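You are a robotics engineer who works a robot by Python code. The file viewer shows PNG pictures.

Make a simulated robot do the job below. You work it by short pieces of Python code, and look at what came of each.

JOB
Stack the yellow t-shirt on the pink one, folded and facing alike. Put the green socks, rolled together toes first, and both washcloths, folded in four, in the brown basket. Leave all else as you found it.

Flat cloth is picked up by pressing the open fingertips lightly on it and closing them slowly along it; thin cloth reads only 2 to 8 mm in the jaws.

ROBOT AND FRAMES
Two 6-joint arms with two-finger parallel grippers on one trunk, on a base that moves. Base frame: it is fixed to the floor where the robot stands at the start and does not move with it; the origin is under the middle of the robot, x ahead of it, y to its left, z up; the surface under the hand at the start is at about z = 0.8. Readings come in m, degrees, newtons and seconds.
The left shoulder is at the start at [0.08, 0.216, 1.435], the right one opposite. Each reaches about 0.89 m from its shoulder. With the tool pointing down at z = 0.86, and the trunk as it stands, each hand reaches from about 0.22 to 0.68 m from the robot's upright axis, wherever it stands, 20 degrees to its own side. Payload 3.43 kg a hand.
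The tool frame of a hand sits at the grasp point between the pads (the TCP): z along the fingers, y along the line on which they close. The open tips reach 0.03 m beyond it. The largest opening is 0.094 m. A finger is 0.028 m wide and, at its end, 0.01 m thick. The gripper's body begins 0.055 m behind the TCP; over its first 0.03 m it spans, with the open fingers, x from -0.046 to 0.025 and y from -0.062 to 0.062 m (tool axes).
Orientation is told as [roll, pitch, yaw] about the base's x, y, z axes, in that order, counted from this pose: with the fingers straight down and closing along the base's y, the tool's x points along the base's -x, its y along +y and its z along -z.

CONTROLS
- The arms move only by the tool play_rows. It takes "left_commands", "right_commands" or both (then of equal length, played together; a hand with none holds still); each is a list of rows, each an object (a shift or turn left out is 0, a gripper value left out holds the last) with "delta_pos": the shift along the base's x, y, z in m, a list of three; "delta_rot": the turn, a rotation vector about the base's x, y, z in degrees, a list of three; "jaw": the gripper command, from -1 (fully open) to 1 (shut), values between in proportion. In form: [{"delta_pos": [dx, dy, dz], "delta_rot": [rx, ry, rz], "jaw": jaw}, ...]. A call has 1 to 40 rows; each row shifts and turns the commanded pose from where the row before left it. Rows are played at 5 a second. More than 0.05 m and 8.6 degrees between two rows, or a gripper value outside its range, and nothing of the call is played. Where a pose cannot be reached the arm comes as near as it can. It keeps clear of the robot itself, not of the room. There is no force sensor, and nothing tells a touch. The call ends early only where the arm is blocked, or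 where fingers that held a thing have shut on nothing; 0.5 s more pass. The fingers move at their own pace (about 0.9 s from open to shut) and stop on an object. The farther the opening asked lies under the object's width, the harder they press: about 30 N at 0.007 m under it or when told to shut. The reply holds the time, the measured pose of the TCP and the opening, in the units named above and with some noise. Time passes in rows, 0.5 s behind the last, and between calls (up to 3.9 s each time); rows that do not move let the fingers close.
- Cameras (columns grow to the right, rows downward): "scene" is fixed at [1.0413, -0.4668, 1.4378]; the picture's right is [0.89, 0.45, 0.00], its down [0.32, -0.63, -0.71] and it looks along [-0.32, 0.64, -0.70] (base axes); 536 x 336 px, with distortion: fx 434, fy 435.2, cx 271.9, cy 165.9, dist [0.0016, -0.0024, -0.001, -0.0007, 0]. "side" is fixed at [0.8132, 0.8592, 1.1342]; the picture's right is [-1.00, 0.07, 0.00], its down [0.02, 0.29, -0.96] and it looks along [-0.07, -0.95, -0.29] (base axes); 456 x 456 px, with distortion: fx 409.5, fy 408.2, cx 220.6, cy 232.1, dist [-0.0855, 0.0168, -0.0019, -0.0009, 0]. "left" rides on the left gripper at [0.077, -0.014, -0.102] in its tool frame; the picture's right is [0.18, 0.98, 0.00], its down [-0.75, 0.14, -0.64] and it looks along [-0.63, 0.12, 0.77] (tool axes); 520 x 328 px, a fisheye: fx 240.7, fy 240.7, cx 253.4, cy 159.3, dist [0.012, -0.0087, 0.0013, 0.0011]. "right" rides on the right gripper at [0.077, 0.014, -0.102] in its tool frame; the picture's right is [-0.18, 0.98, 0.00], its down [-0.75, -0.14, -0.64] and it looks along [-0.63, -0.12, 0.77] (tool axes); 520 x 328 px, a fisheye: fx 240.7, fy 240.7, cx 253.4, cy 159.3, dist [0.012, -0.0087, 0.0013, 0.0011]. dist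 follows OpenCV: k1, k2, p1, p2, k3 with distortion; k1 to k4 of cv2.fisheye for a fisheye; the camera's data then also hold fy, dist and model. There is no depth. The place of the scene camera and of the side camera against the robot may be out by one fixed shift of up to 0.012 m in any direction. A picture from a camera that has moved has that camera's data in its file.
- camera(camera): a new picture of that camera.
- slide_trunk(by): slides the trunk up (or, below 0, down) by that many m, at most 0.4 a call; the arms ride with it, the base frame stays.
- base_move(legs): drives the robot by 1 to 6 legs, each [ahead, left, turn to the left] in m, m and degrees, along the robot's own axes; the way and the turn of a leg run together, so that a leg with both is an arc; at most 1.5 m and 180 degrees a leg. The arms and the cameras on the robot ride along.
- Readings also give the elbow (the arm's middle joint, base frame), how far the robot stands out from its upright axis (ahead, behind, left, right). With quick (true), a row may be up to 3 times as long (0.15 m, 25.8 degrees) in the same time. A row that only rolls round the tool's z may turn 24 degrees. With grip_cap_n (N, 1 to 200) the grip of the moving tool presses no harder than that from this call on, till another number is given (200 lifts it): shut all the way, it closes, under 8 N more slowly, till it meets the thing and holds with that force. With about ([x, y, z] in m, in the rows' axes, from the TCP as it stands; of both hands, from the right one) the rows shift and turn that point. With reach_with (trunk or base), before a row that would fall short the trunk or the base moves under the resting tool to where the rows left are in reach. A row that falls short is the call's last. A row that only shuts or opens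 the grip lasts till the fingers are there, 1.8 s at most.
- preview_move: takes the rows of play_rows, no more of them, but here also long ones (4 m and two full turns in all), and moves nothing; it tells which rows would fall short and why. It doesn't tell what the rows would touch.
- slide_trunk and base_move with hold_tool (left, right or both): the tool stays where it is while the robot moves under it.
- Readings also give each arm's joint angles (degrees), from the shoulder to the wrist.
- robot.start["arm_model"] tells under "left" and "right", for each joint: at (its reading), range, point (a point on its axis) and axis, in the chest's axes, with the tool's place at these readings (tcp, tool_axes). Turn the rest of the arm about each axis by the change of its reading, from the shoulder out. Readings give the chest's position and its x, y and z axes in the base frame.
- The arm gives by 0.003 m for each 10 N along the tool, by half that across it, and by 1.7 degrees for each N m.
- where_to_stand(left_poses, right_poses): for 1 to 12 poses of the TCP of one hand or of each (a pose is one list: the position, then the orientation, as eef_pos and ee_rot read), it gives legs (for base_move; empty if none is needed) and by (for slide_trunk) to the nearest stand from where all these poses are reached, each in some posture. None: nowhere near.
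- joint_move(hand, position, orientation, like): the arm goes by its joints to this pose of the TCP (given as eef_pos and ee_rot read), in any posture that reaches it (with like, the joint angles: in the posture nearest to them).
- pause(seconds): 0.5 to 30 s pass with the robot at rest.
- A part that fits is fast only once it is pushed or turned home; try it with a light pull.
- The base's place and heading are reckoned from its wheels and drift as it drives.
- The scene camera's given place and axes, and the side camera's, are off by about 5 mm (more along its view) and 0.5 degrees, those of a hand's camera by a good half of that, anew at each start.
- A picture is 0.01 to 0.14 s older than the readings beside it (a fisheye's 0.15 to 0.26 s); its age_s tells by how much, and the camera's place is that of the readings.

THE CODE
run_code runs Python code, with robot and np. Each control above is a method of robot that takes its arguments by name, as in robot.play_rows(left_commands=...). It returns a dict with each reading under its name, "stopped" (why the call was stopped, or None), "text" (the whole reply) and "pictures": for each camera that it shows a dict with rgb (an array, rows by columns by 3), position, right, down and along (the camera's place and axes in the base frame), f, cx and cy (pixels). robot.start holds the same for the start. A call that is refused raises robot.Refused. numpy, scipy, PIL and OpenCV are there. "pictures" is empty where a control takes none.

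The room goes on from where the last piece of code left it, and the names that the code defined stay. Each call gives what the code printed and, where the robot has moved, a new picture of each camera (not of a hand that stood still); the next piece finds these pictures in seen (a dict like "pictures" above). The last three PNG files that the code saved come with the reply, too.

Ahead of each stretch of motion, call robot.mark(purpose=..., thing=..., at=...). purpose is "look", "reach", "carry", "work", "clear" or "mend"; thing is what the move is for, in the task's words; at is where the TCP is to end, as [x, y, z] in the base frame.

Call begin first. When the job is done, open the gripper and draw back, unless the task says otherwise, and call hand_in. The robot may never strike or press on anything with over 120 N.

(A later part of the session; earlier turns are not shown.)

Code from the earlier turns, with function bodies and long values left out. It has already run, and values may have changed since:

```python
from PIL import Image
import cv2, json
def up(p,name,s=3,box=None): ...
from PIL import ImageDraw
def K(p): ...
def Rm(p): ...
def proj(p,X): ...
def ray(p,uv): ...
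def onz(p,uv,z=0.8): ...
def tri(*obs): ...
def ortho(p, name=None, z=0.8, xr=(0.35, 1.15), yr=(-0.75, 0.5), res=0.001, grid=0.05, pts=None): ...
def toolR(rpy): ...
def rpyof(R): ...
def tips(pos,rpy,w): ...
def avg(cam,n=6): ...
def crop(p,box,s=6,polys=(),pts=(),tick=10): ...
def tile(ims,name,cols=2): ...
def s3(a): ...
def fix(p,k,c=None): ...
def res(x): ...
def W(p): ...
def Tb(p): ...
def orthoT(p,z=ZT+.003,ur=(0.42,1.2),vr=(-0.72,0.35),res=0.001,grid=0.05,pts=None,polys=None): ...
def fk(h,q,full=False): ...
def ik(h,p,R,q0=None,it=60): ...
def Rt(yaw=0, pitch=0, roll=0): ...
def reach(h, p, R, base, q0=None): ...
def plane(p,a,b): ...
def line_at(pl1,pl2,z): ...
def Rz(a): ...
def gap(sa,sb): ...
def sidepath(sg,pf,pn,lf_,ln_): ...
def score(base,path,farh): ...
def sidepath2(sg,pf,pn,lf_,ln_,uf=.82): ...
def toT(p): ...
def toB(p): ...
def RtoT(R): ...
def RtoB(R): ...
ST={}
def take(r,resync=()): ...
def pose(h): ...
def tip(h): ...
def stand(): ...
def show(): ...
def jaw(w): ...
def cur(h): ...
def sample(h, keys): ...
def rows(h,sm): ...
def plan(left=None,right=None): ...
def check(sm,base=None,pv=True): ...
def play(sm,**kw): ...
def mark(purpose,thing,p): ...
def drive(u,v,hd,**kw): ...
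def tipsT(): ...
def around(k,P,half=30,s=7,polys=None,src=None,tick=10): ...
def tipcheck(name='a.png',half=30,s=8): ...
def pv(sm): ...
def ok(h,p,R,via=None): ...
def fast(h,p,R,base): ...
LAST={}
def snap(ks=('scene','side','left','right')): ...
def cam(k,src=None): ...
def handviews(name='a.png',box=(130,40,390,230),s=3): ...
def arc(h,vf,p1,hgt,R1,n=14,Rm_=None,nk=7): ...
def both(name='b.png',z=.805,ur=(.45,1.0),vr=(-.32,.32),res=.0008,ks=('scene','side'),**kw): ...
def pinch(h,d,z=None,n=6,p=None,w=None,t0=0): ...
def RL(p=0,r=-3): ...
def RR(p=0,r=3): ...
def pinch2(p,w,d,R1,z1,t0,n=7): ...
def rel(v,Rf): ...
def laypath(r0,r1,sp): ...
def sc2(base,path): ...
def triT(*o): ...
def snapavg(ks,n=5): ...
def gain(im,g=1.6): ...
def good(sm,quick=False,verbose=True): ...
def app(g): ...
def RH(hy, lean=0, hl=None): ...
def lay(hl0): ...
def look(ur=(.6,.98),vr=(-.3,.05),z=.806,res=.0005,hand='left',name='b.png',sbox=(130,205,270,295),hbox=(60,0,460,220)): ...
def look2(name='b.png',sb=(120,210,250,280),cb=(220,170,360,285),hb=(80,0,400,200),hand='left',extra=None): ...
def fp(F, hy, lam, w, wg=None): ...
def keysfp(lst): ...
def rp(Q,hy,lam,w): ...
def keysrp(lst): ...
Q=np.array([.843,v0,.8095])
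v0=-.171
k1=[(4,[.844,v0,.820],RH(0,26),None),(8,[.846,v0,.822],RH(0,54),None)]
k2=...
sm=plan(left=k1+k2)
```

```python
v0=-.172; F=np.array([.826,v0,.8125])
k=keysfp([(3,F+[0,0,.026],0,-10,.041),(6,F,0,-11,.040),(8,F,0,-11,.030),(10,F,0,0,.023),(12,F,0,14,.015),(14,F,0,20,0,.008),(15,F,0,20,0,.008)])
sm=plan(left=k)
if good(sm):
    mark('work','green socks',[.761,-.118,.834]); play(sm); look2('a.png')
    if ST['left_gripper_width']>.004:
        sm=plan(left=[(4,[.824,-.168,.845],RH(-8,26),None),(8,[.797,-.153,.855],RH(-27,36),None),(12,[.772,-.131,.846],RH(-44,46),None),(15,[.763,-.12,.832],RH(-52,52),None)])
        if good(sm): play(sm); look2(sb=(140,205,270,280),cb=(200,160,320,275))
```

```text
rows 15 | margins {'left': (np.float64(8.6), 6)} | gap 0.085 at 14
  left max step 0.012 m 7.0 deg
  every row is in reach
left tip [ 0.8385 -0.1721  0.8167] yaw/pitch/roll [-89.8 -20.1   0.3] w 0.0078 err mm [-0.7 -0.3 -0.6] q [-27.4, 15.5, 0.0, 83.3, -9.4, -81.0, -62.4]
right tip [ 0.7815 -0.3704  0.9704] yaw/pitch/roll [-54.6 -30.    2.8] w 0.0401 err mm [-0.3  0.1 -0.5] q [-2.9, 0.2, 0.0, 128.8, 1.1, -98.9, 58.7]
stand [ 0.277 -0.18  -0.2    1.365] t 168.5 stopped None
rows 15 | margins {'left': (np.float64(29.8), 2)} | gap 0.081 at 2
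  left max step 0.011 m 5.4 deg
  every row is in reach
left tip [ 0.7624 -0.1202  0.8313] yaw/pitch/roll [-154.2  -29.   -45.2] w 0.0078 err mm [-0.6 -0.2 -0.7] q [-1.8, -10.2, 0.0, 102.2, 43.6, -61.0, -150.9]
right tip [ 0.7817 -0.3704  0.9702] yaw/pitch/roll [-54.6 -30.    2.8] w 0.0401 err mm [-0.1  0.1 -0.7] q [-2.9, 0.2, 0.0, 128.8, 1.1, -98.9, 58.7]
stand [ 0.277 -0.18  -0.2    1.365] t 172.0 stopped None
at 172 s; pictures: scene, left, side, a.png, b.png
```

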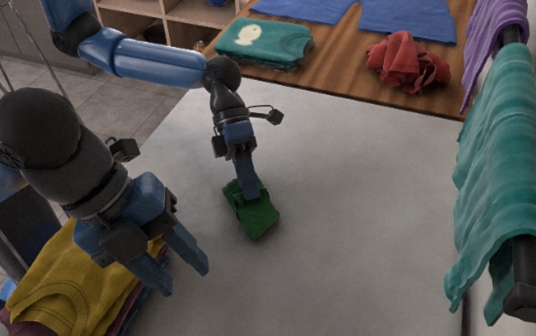

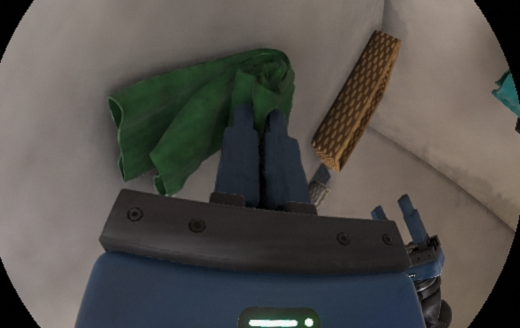

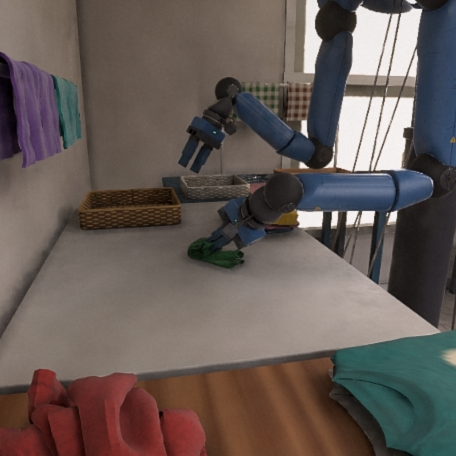

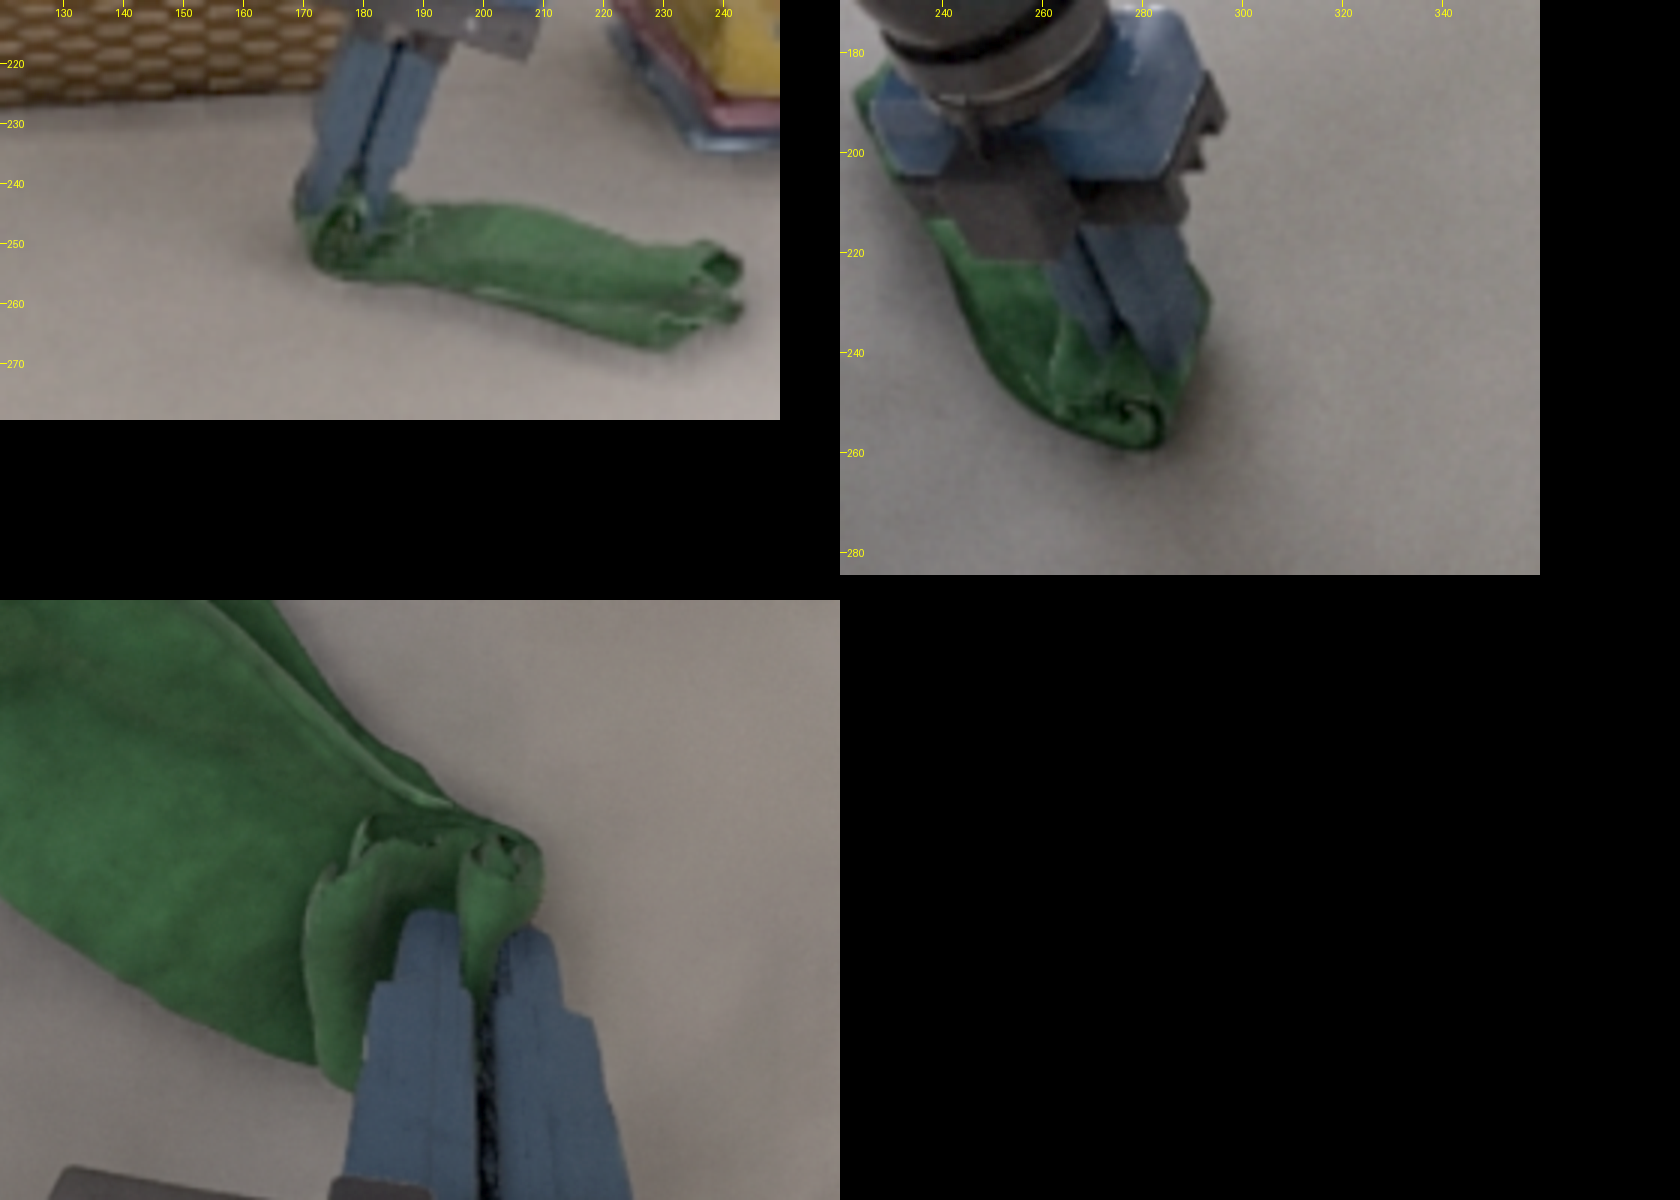

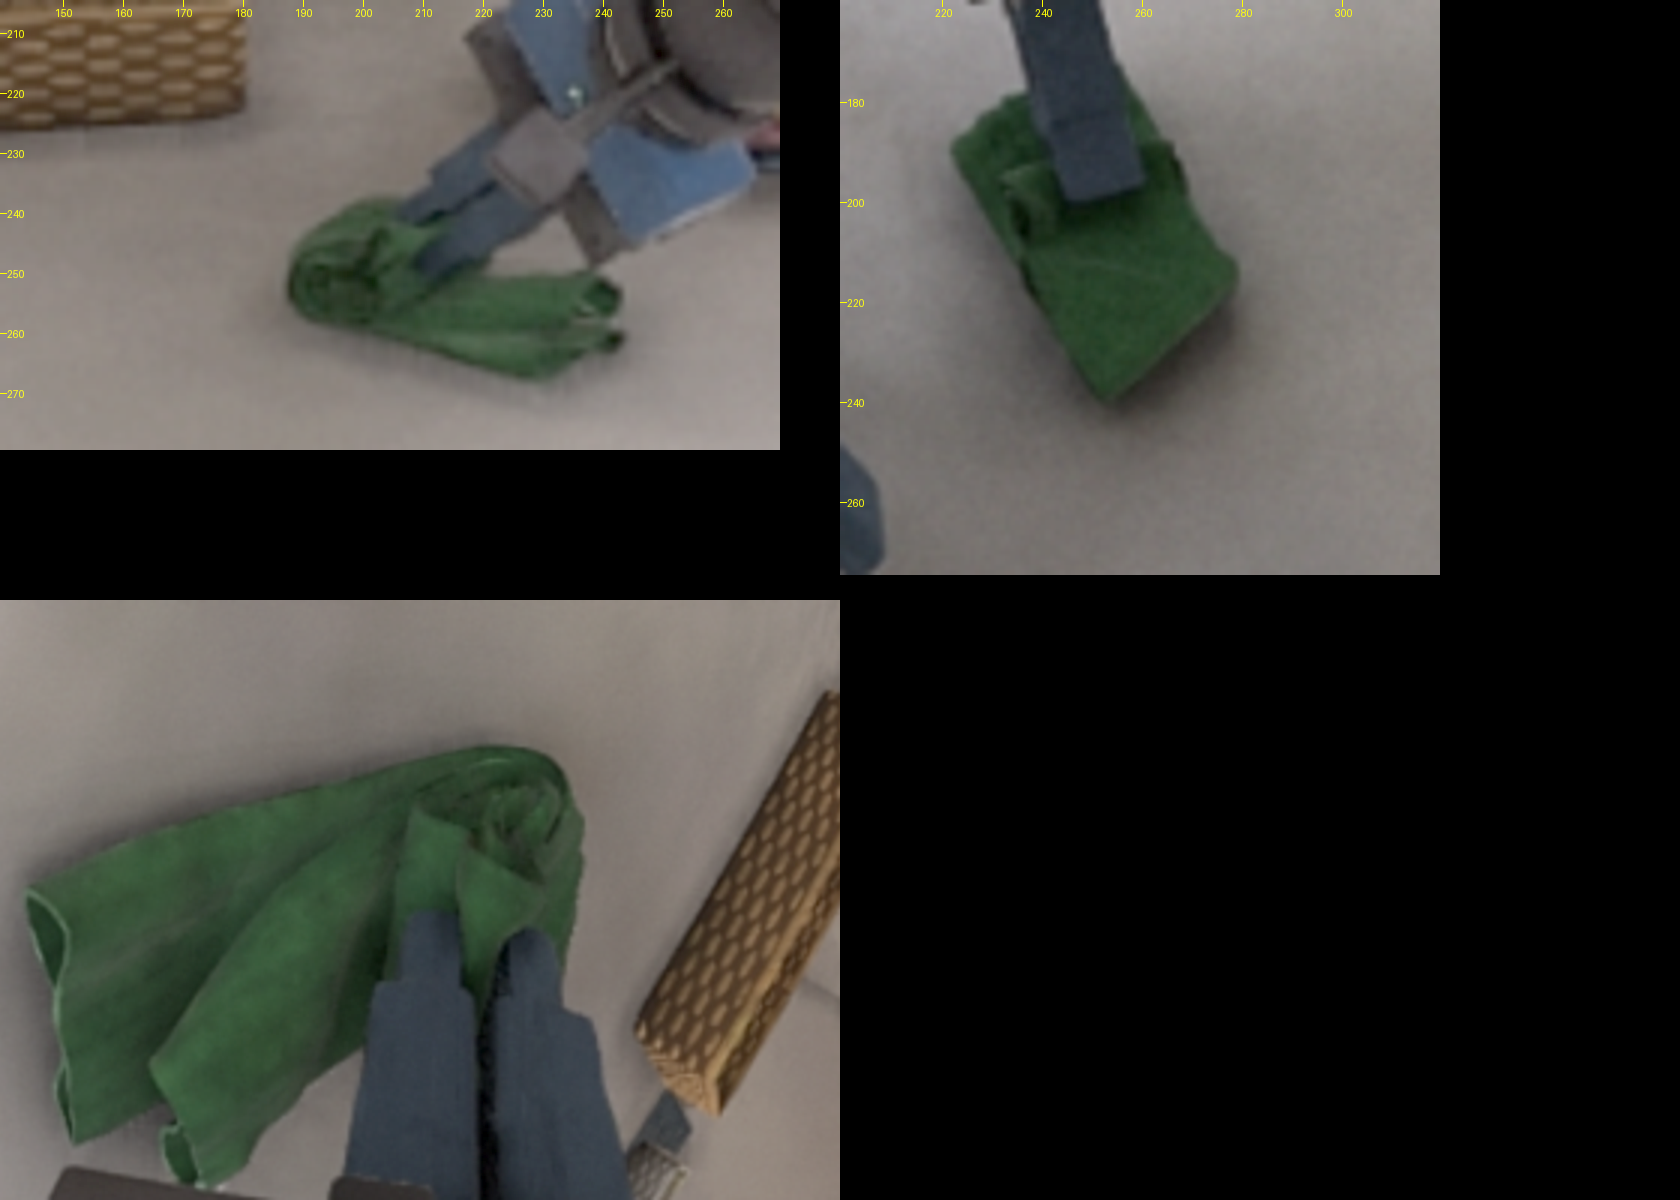

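```python
import inspect
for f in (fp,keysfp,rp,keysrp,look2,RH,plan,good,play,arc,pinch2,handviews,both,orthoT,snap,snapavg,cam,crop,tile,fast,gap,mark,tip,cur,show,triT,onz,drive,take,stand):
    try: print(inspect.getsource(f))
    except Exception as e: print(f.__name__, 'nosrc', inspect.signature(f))
show()
```

```text
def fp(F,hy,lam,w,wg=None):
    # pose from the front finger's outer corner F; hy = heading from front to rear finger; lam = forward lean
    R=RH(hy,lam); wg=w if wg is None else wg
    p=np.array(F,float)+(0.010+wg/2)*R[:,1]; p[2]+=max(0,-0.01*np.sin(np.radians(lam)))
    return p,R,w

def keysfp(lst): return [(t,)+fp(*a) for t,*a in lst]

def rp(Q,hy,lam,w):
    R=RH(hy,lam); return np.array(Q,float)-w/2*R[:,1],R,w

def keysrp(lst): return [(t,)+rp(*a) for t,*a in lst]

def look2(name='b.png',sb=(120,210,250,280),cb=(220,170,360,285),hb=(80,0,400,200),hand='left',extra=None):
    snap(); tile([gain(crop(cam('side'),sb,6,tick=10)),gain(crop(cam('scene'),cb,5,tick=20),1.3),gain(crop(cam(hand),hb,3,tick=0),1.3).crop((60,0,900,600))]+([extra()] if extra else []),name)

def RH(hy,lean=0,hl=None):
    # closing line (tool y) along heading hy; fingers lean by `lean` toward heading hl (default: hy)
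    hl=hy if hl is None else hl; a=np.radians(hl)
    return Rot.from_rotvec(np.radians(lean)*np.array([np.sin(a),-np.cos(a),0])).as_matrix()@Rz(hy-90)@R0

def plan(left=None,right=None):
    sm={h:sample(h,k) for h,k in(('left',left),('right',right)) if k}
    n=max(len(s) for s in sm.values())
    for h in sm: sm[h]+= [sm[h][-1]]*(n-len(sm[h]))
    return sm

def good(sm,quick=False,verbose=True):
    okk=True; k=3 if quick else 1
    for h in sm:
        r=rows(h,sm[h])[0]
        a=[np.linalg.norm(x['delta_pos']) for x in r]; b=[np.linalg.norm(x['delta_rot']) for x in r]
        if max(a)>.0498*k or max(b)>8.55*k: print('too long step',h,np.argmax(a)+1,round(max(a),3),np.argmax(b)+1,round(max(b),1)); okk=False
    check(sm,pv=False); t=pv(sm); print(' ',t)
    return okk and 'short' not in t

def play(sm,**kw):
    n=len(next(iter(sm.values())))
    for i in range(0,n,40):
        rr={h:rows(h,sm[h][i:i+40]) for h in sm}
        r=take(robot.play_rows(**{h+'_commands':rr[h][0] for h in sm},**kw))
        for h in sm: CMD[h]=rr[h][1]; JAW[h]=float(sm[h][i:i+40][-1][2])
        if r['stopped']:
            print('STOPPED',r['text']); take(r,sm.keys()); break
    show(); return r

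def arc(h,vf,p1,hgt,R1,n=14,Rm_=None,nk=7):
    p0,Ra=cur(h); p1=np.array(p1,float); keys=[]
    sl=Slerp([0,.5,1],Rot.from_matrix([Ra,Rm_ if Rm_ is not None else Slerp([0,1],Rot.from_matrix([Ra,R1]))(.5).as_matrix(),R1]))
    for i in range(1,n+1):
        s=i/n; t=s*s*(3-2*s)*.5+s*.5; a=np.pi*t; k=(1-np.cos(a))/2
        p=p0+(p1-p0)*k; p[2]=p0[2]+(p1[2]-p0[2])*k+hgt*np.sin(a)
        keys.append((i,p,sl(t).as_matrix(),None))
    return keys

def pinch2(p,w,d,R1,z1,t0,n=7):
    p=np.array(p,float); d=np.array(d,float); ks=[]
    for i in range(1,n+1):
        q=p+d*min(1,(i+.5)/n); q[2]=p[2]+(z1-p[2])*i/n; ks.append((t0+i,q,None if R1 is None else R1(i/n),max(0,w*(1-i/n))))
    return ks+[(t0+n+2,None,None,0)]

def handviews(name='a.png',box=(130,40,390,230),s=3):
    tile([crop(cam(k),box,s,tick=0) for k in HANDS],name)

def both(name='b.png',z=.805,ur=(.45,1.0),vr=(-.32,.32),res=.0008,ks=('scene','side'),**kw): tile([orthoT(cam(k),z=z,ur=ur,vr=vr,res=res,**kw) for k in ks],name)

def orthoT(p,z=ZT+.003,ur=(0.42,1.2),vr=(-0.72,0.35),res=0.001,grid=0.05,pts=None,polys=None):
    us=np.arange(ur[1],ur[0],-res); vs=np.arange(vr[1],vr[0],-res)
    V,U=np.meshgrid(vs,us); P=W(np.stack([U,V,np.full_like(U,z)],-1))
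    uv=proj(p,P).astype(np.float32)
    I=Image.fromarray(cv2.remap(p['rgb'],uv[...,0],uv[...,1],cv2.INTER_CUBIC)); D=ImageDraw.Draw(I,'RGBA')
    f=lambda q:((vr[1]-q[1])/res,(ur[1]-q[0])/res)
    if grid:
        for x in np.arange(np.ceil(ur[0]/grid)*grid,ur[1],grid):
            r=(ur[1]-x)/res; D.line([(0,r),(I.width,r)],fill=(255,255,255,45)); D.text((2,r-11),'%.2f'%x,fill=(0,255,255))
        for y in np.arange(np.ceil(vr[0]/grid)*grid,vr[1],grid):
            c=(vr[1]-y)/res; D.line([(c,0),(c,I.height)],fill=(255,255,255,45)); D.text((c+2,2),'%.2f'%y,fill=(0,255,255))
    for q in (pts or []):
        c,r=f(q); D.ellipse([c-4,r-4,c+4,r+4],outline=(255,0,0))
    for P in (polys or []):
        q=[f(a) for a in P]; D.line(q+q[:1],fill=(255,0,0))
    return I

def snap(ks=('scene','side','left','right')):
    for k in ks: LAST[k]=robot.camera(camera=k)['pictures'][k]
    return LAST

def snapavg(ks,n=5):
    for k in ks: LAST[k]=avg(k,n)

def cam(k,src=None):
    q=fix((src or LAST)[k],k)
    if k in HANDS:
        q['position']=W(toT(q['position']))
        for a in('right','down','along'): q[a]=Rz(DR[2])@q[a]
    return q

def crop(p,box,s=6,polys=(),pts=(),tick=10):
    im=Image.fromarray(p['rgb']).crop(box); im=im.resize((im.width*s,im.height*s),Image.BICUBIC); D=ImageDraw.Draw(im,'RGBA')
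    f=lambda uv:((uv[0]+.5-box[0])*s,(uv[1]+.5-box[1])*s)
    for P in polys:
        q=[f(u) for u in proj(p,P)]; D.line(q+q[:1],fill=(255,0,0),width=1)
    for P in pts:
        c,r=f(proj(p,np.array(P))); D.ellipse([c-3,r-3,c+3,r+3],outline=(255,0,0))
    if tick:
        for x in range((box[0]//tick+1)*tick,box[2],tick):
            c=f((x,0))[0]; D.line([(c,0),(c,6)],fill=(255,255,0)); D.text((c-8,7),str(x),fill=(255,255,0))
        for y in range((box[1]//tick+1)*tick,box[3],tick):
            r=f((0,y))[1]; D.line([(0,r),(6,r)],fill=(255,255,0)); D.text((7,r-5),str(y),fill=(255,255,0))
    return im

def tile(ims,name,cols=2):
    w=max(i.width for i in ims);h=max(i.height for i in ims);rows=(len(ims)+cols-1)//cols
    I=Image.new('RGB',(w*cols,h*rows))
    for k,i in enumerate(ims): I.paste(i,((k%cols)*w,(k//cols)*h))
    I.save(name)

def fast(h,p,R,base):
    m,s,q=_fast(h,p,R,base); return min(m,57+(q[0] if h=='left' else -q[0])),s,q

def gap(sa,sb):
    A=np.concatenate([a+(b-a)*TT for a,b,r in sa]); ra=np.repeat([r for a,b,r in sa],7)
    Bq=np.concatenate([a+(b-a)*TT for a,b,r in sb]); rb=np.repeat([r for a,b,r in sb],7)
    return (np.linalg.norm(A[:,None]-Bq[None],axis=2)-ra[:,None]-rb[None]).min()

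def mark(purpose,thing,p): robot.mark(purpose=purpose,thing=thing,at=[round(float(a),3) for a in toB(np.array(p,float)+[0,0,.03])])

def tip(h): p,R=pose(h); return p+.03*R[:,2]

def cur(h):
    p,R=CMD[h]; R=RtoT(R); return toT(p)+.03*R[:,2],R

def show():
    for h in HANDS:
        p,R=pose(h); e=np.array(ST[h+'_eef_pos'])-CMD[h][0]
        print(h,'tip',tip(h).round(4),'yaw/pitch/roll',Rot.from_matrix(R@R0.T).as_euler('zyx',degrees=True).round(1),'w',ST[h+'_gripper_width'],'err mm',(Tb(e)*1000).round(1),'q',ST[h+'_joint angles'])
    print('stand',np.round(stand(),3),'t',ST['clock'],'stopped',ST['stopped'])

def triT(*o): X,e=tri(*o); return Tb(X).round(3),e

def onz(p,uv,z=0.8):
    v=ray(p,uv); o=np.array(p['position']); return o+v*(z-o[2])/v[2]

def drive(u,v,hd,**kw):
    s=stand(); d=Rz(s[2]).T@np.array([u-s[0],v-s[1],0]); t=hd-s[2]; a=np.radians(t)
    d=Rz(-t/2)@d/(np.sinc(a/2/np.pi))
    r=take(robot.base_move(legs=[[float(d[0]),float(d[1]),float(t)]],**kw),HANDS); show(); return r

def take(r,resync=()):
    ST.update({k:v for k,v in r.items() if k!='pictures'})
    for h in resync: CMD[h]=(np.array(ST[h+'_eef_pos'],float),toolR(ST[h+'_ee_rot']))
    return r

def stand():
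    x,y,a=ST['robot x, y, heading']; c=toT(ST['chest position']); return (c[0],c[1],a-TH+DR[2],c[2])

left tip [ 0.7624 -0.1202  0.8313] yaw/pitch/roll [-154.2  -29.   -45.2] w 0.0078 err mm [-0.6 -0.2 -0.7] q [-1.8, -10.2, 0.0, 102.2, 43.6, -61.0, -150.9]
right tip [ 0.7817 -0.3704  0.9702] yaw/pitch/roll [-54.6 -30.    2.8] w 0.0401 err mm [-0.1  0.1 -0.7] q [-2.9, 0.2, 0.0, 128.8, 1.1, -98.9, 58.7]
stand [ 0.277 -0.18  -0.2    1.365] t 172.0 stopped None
at 172 s; pictures: none, as the robot has not moved
```

```python
snapavg(('scene','side','left','right'),4)
tile([Image.fromarray(LAST[k]['rgb']).resize((LAST[k]['rgb'].shape[1]*2,LAST[k]['rgb'].shape[0]*2),Image.BICUBIC) for k in ('scene','side','left','right')],'a.png')
look2('b.png')
```

```text
at 172 s; pictures: b.png
```

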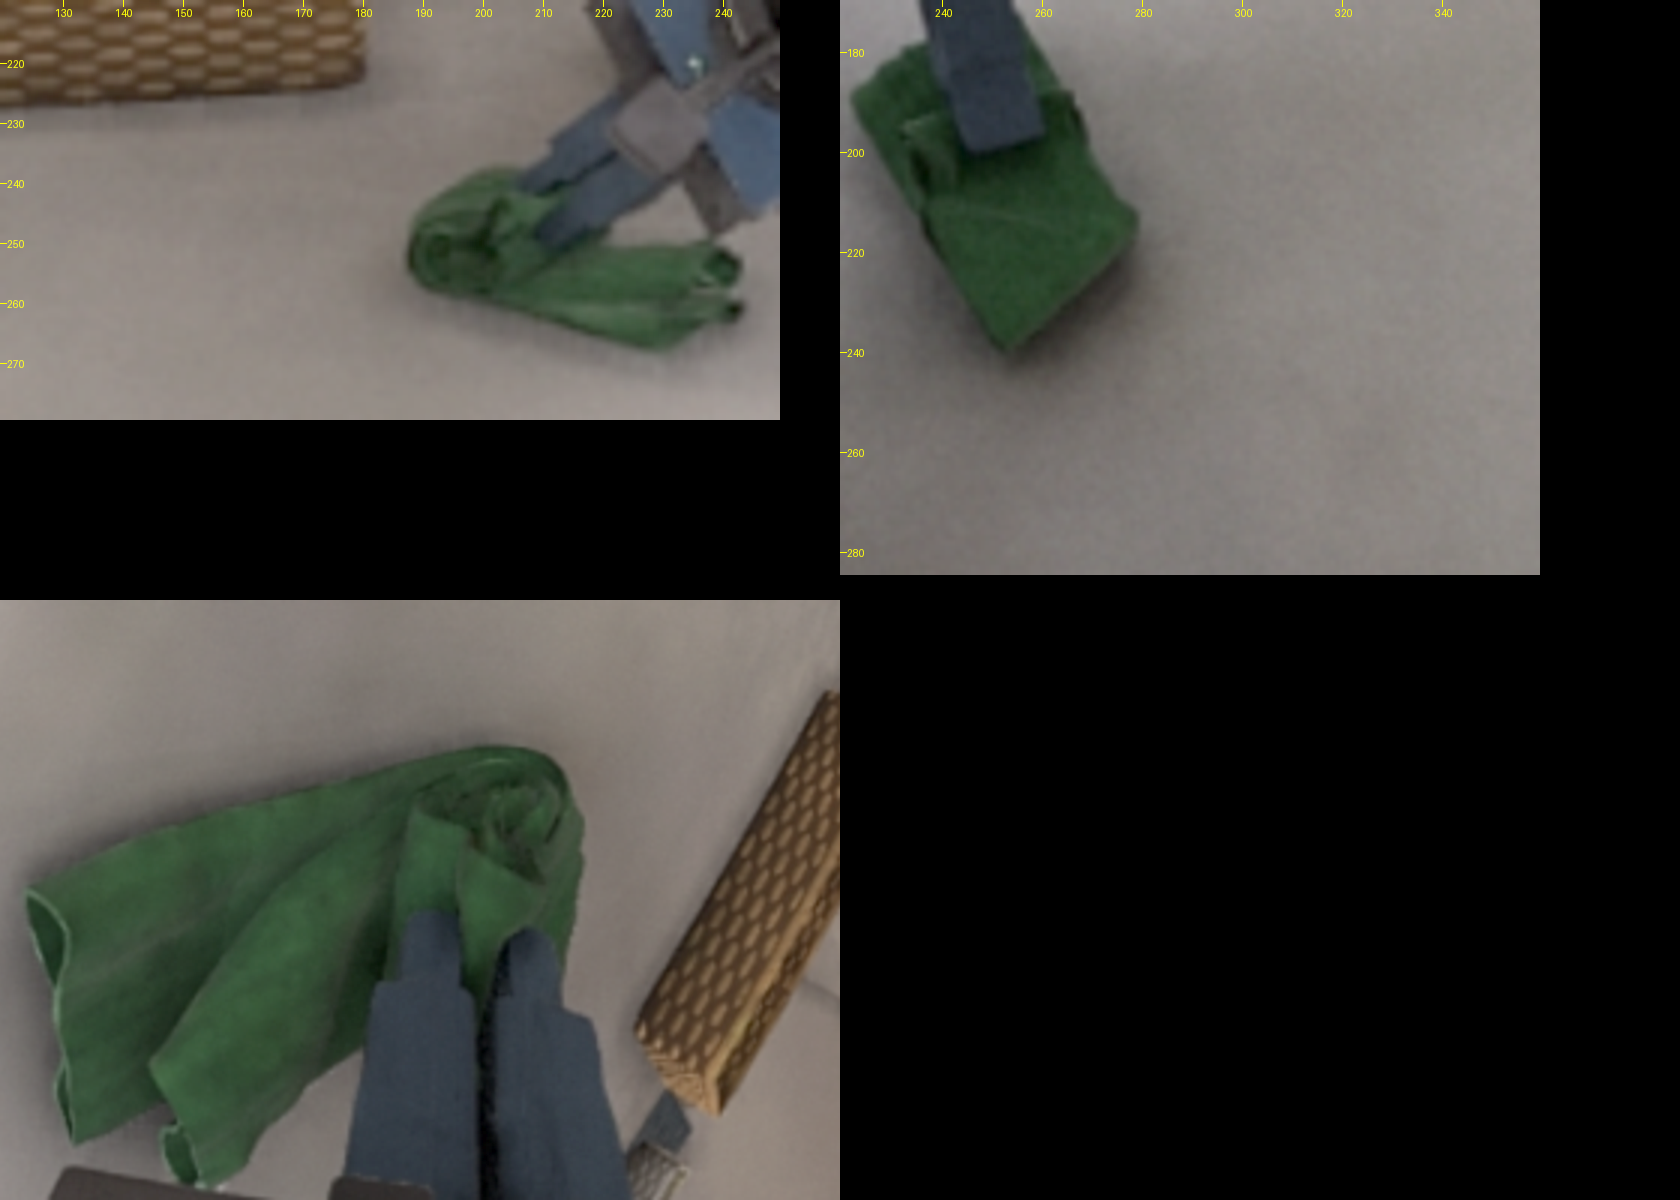

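View /workdir/runs/start0/a.png

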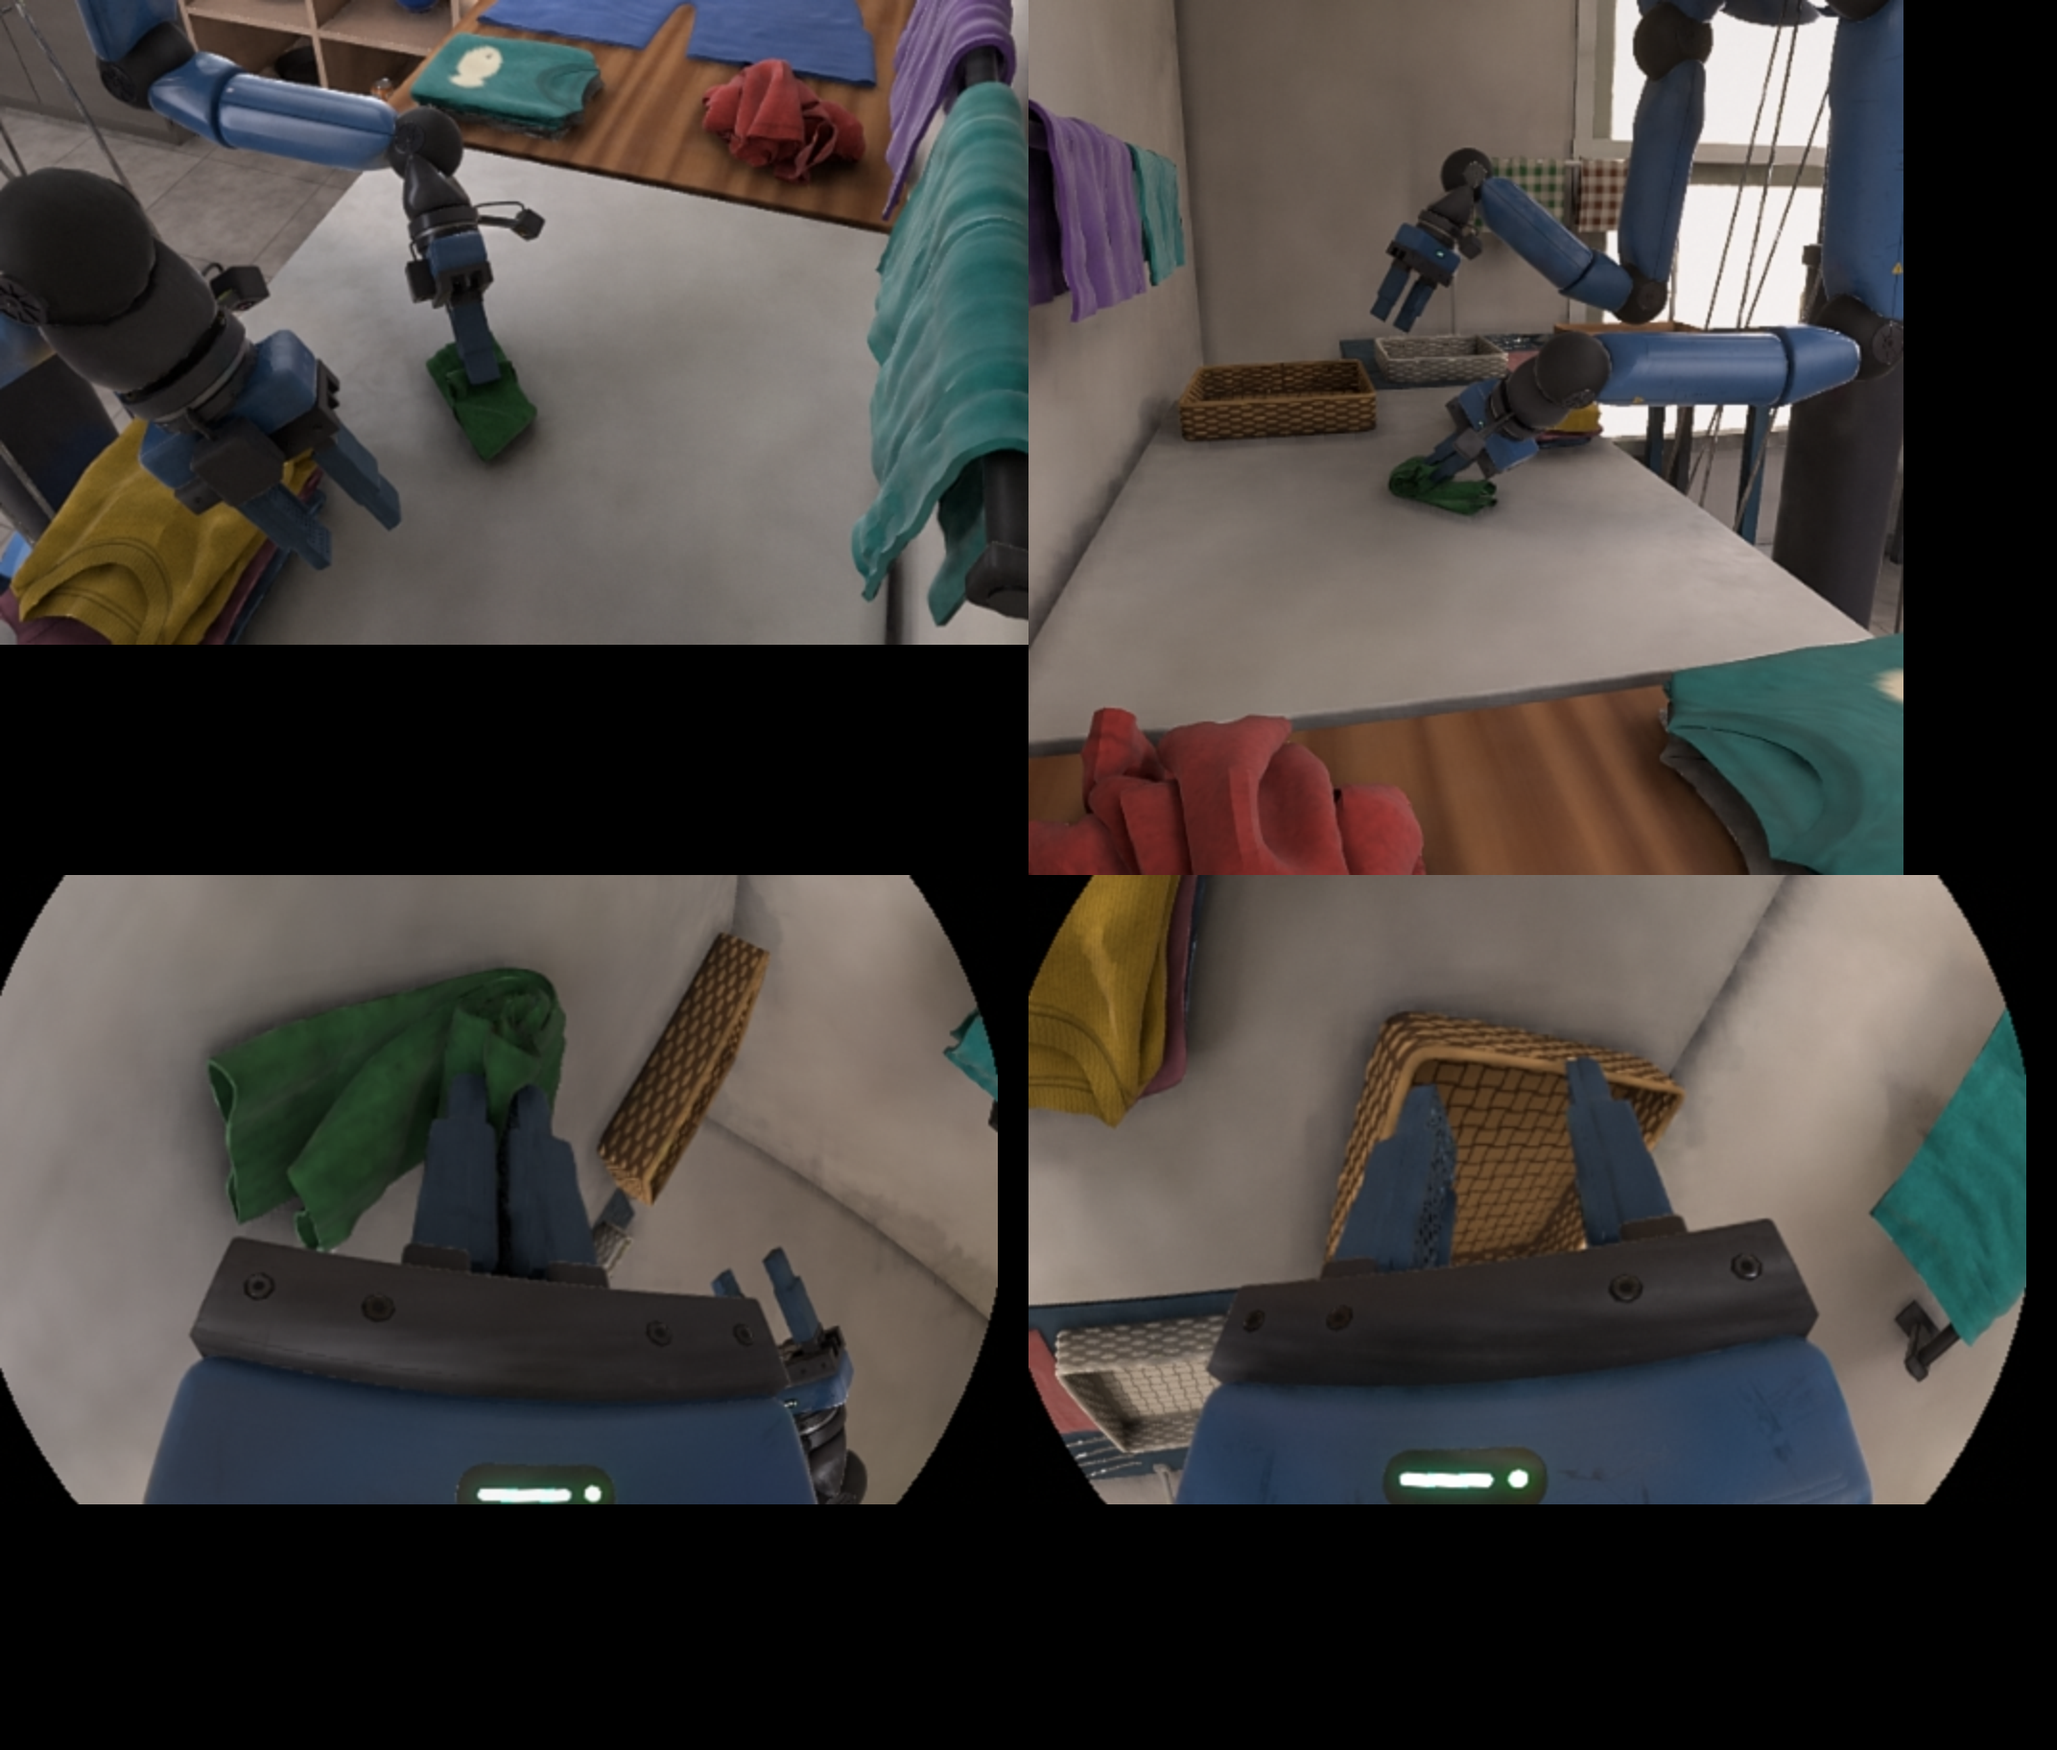

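```python
snapavg(('left','side'),8)
tile([gain(crop(cam('left'),(215,35,315,135),9,tick=10),1.9),gain(crop(cam('side'),(180,222,250,275),13,tick=10),1.7)],'b.png')
```

```text
at 172 s; pictures: b.png
```

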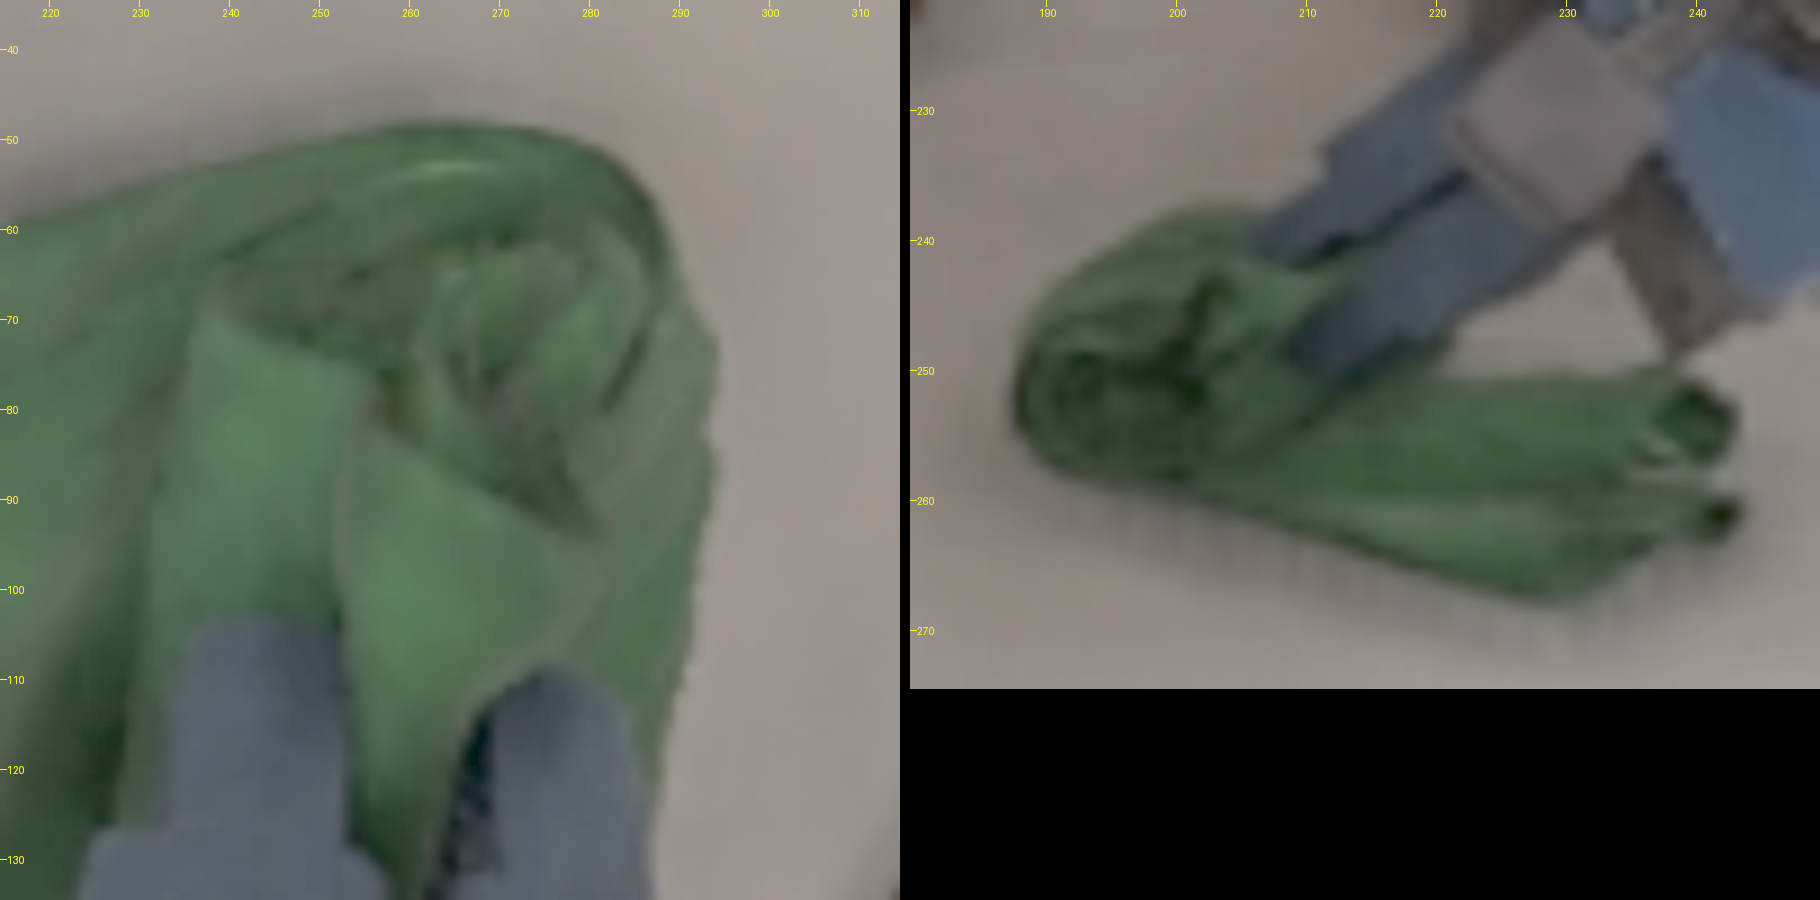

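```python
def profile(k,p0,hd,off,sr=(-.08,.10),zr=(.79,.87),res=.0002,g=1.9):
    # view of the vertical plane along heading hd through p0 + off*n (n = to the right of the heading)
    p=cam(k); a=np.radians(hd); d=np.array([np.cos(a),np.sin(a),0]); n=np.array([np.sin(a),-np.cos(a),0])
    ss=np.arange(sr[0],sr[1],res); zs=np.arange(zr[1],zr[0],-res); S,Z=np.meshgrid(ss,zs)
    P=np.array([p0[0],p0[1],0])+off*n+S[...,None]*d+Z[...,None]*np.array([0,0,1.])
    uv=proj(p,W(P)).astype(np.float32)
    I=gain(Image.fromarray(cv2.remap(p['rgb'],uv[...,0],uv[...,1],cv2.INTER_CUBIC)),g); D=ImageDraw.Draw(I,'RGBA')
    for s in np.arange(np.ceil(sr[0]*100)/100,sr[1],.01):
        c=(s-sr[0])/res; D.line([(c,0),(c,I.height)],fill=(255,255,255,35)); D.text((c+2,2),'%.2f'%s,fill=(0,255,255))
    for z in np.arange(np.ceil(zr[0]*100)/100,zr[1],.01):
        r=(zr[1]-z)/res; D.line([(0,r),(I.width,r)],fill=(255,255,255,35)); D.text((2,r-11),'%.2f'%z,fill=(0,255,255))
    return I
t0=tip('left'); print(t0, Tb(cam('left')['position']))
tile([profile('left',t0,128,o) for o in(.014,.025,.035)]+[profile('side',t0,128,.03)],'b.png')
```

```text
[ 0.76243319 -0.12015708  0.83133018] [0.75516136 0.01730944 0.89760063]
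at 172 s; pictures: b.png
```

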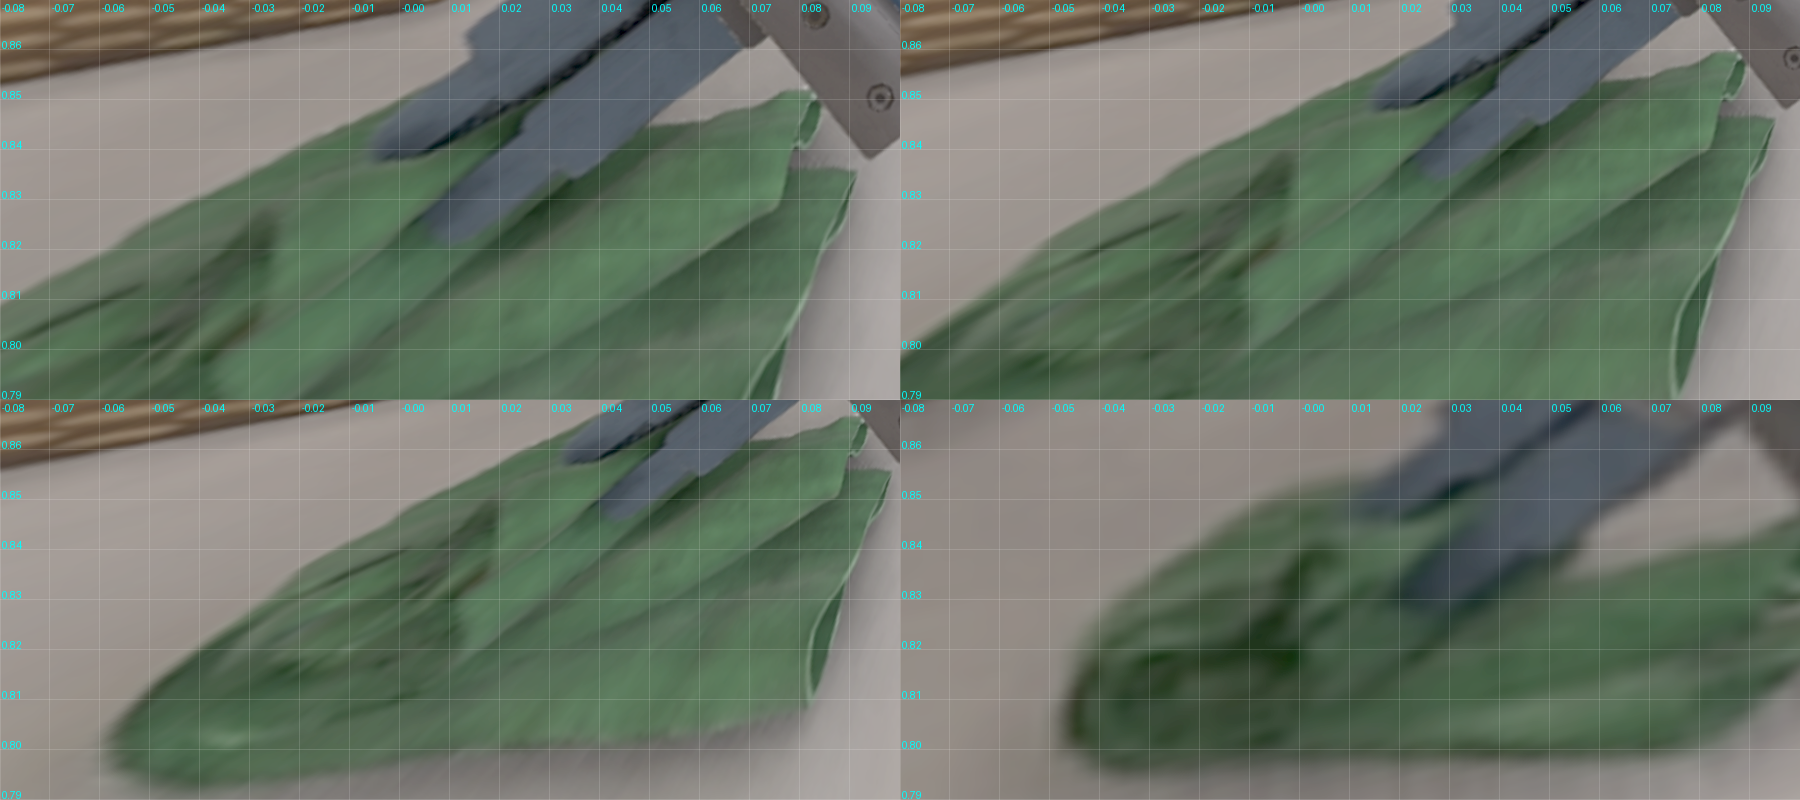

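```python
HD=128; dS=np.array([np.cos(np.radians(HD)),np.sin(np.radians(HD)),0]); nS=np.array([dS[1],-dS[0],0]); P0=np.array([.7624,-.1202,0])
def SZ(s,z,n=0): return P0+s*dS+n*nS+np.array([0,0,z])
hy=-52
ks=keysfp([(3,SZ(.024,.8135),hy,54,0,.008),(5,SZ(.025,.8125),hy,54,.019),(8,SZ(.048,.814),hy,47,.024),(10,SZ(.058,.822),hy,35,.034)])
ks+=[(13,SZ(.025,.872),RH(hy,14),.046),(16,SZ(-.012,.885),RH(hy,-4),.052)]
sm=plan(left=ks)
for p,R,w in sm['left']:
    pass
print(good(sm))
```

```text
rows 16 | margins {'left': (np.float64(-0.7), 16)} | gap 0.118 at 16
  left max step 0.019 m 7.0 deg
  every row is in reach
True
at 172 s; pictures: scene, side
```

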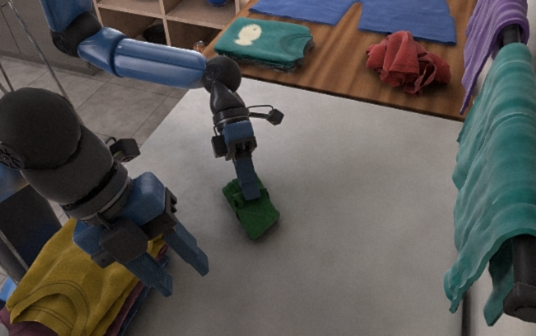

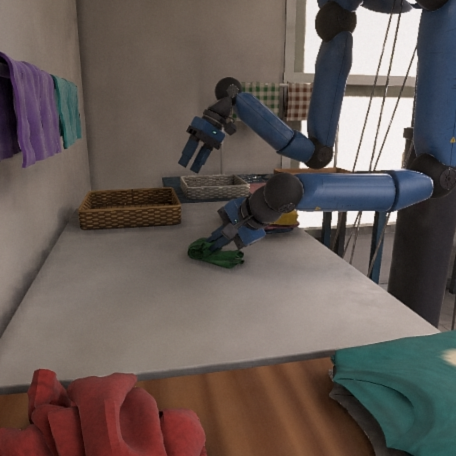

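```python
ks=keysfp([(3,SZ(.024,.8135),hy,54,0,.008),(5,SZ(.025,.8125),hy,54,.019),(8,SZ(.048,.814),hy,47,.024),(10,SZ(.058,.822),hy,35,.034)])
ks+=[(13,SZ(.028,.868),RH(hy,16),.046),(15,SZ(.004,.878),RH(hy,6),.052)]
sm=plan(left=ks)
if good(sm):
    mark('work','green socks',ks[-1][1]); play(sm)
    look2('b.png',sb=(150,215,280,285),cb=(200,160,340,275))
```

```text
rows 15 | margins {'left': (np.float64(6.1), 15)} | gap 0.139 at 15
  left max step 0.018 m 6.3 deg
  every row is in reach
left tip [ 0.7599 -0.1178  0.8768] yaw/pitch/roll [-142.    -3.8   -4.9] w 0.0517 err mm [-0.1 -0.6 -1.2] q [-18.8, 10.7, 0.0, 103.2, 3.7, -108.7, -121.6]
right tip [ 0.7821 -0.371   0.9698] yaw/pitch/roll [-54.6 -29.9   2.9] w 0.0401 err mm [ 0.3 -0.4 -1.1] q [-2.9, 0.2, 0.0, 128.8, 1.0, -98.9, 58.7]
stand [ 0.278 -0.181 -0.2    1.365] t 175.4 stopped None
at 175 s; pictures: scene, left, side, b.png
```

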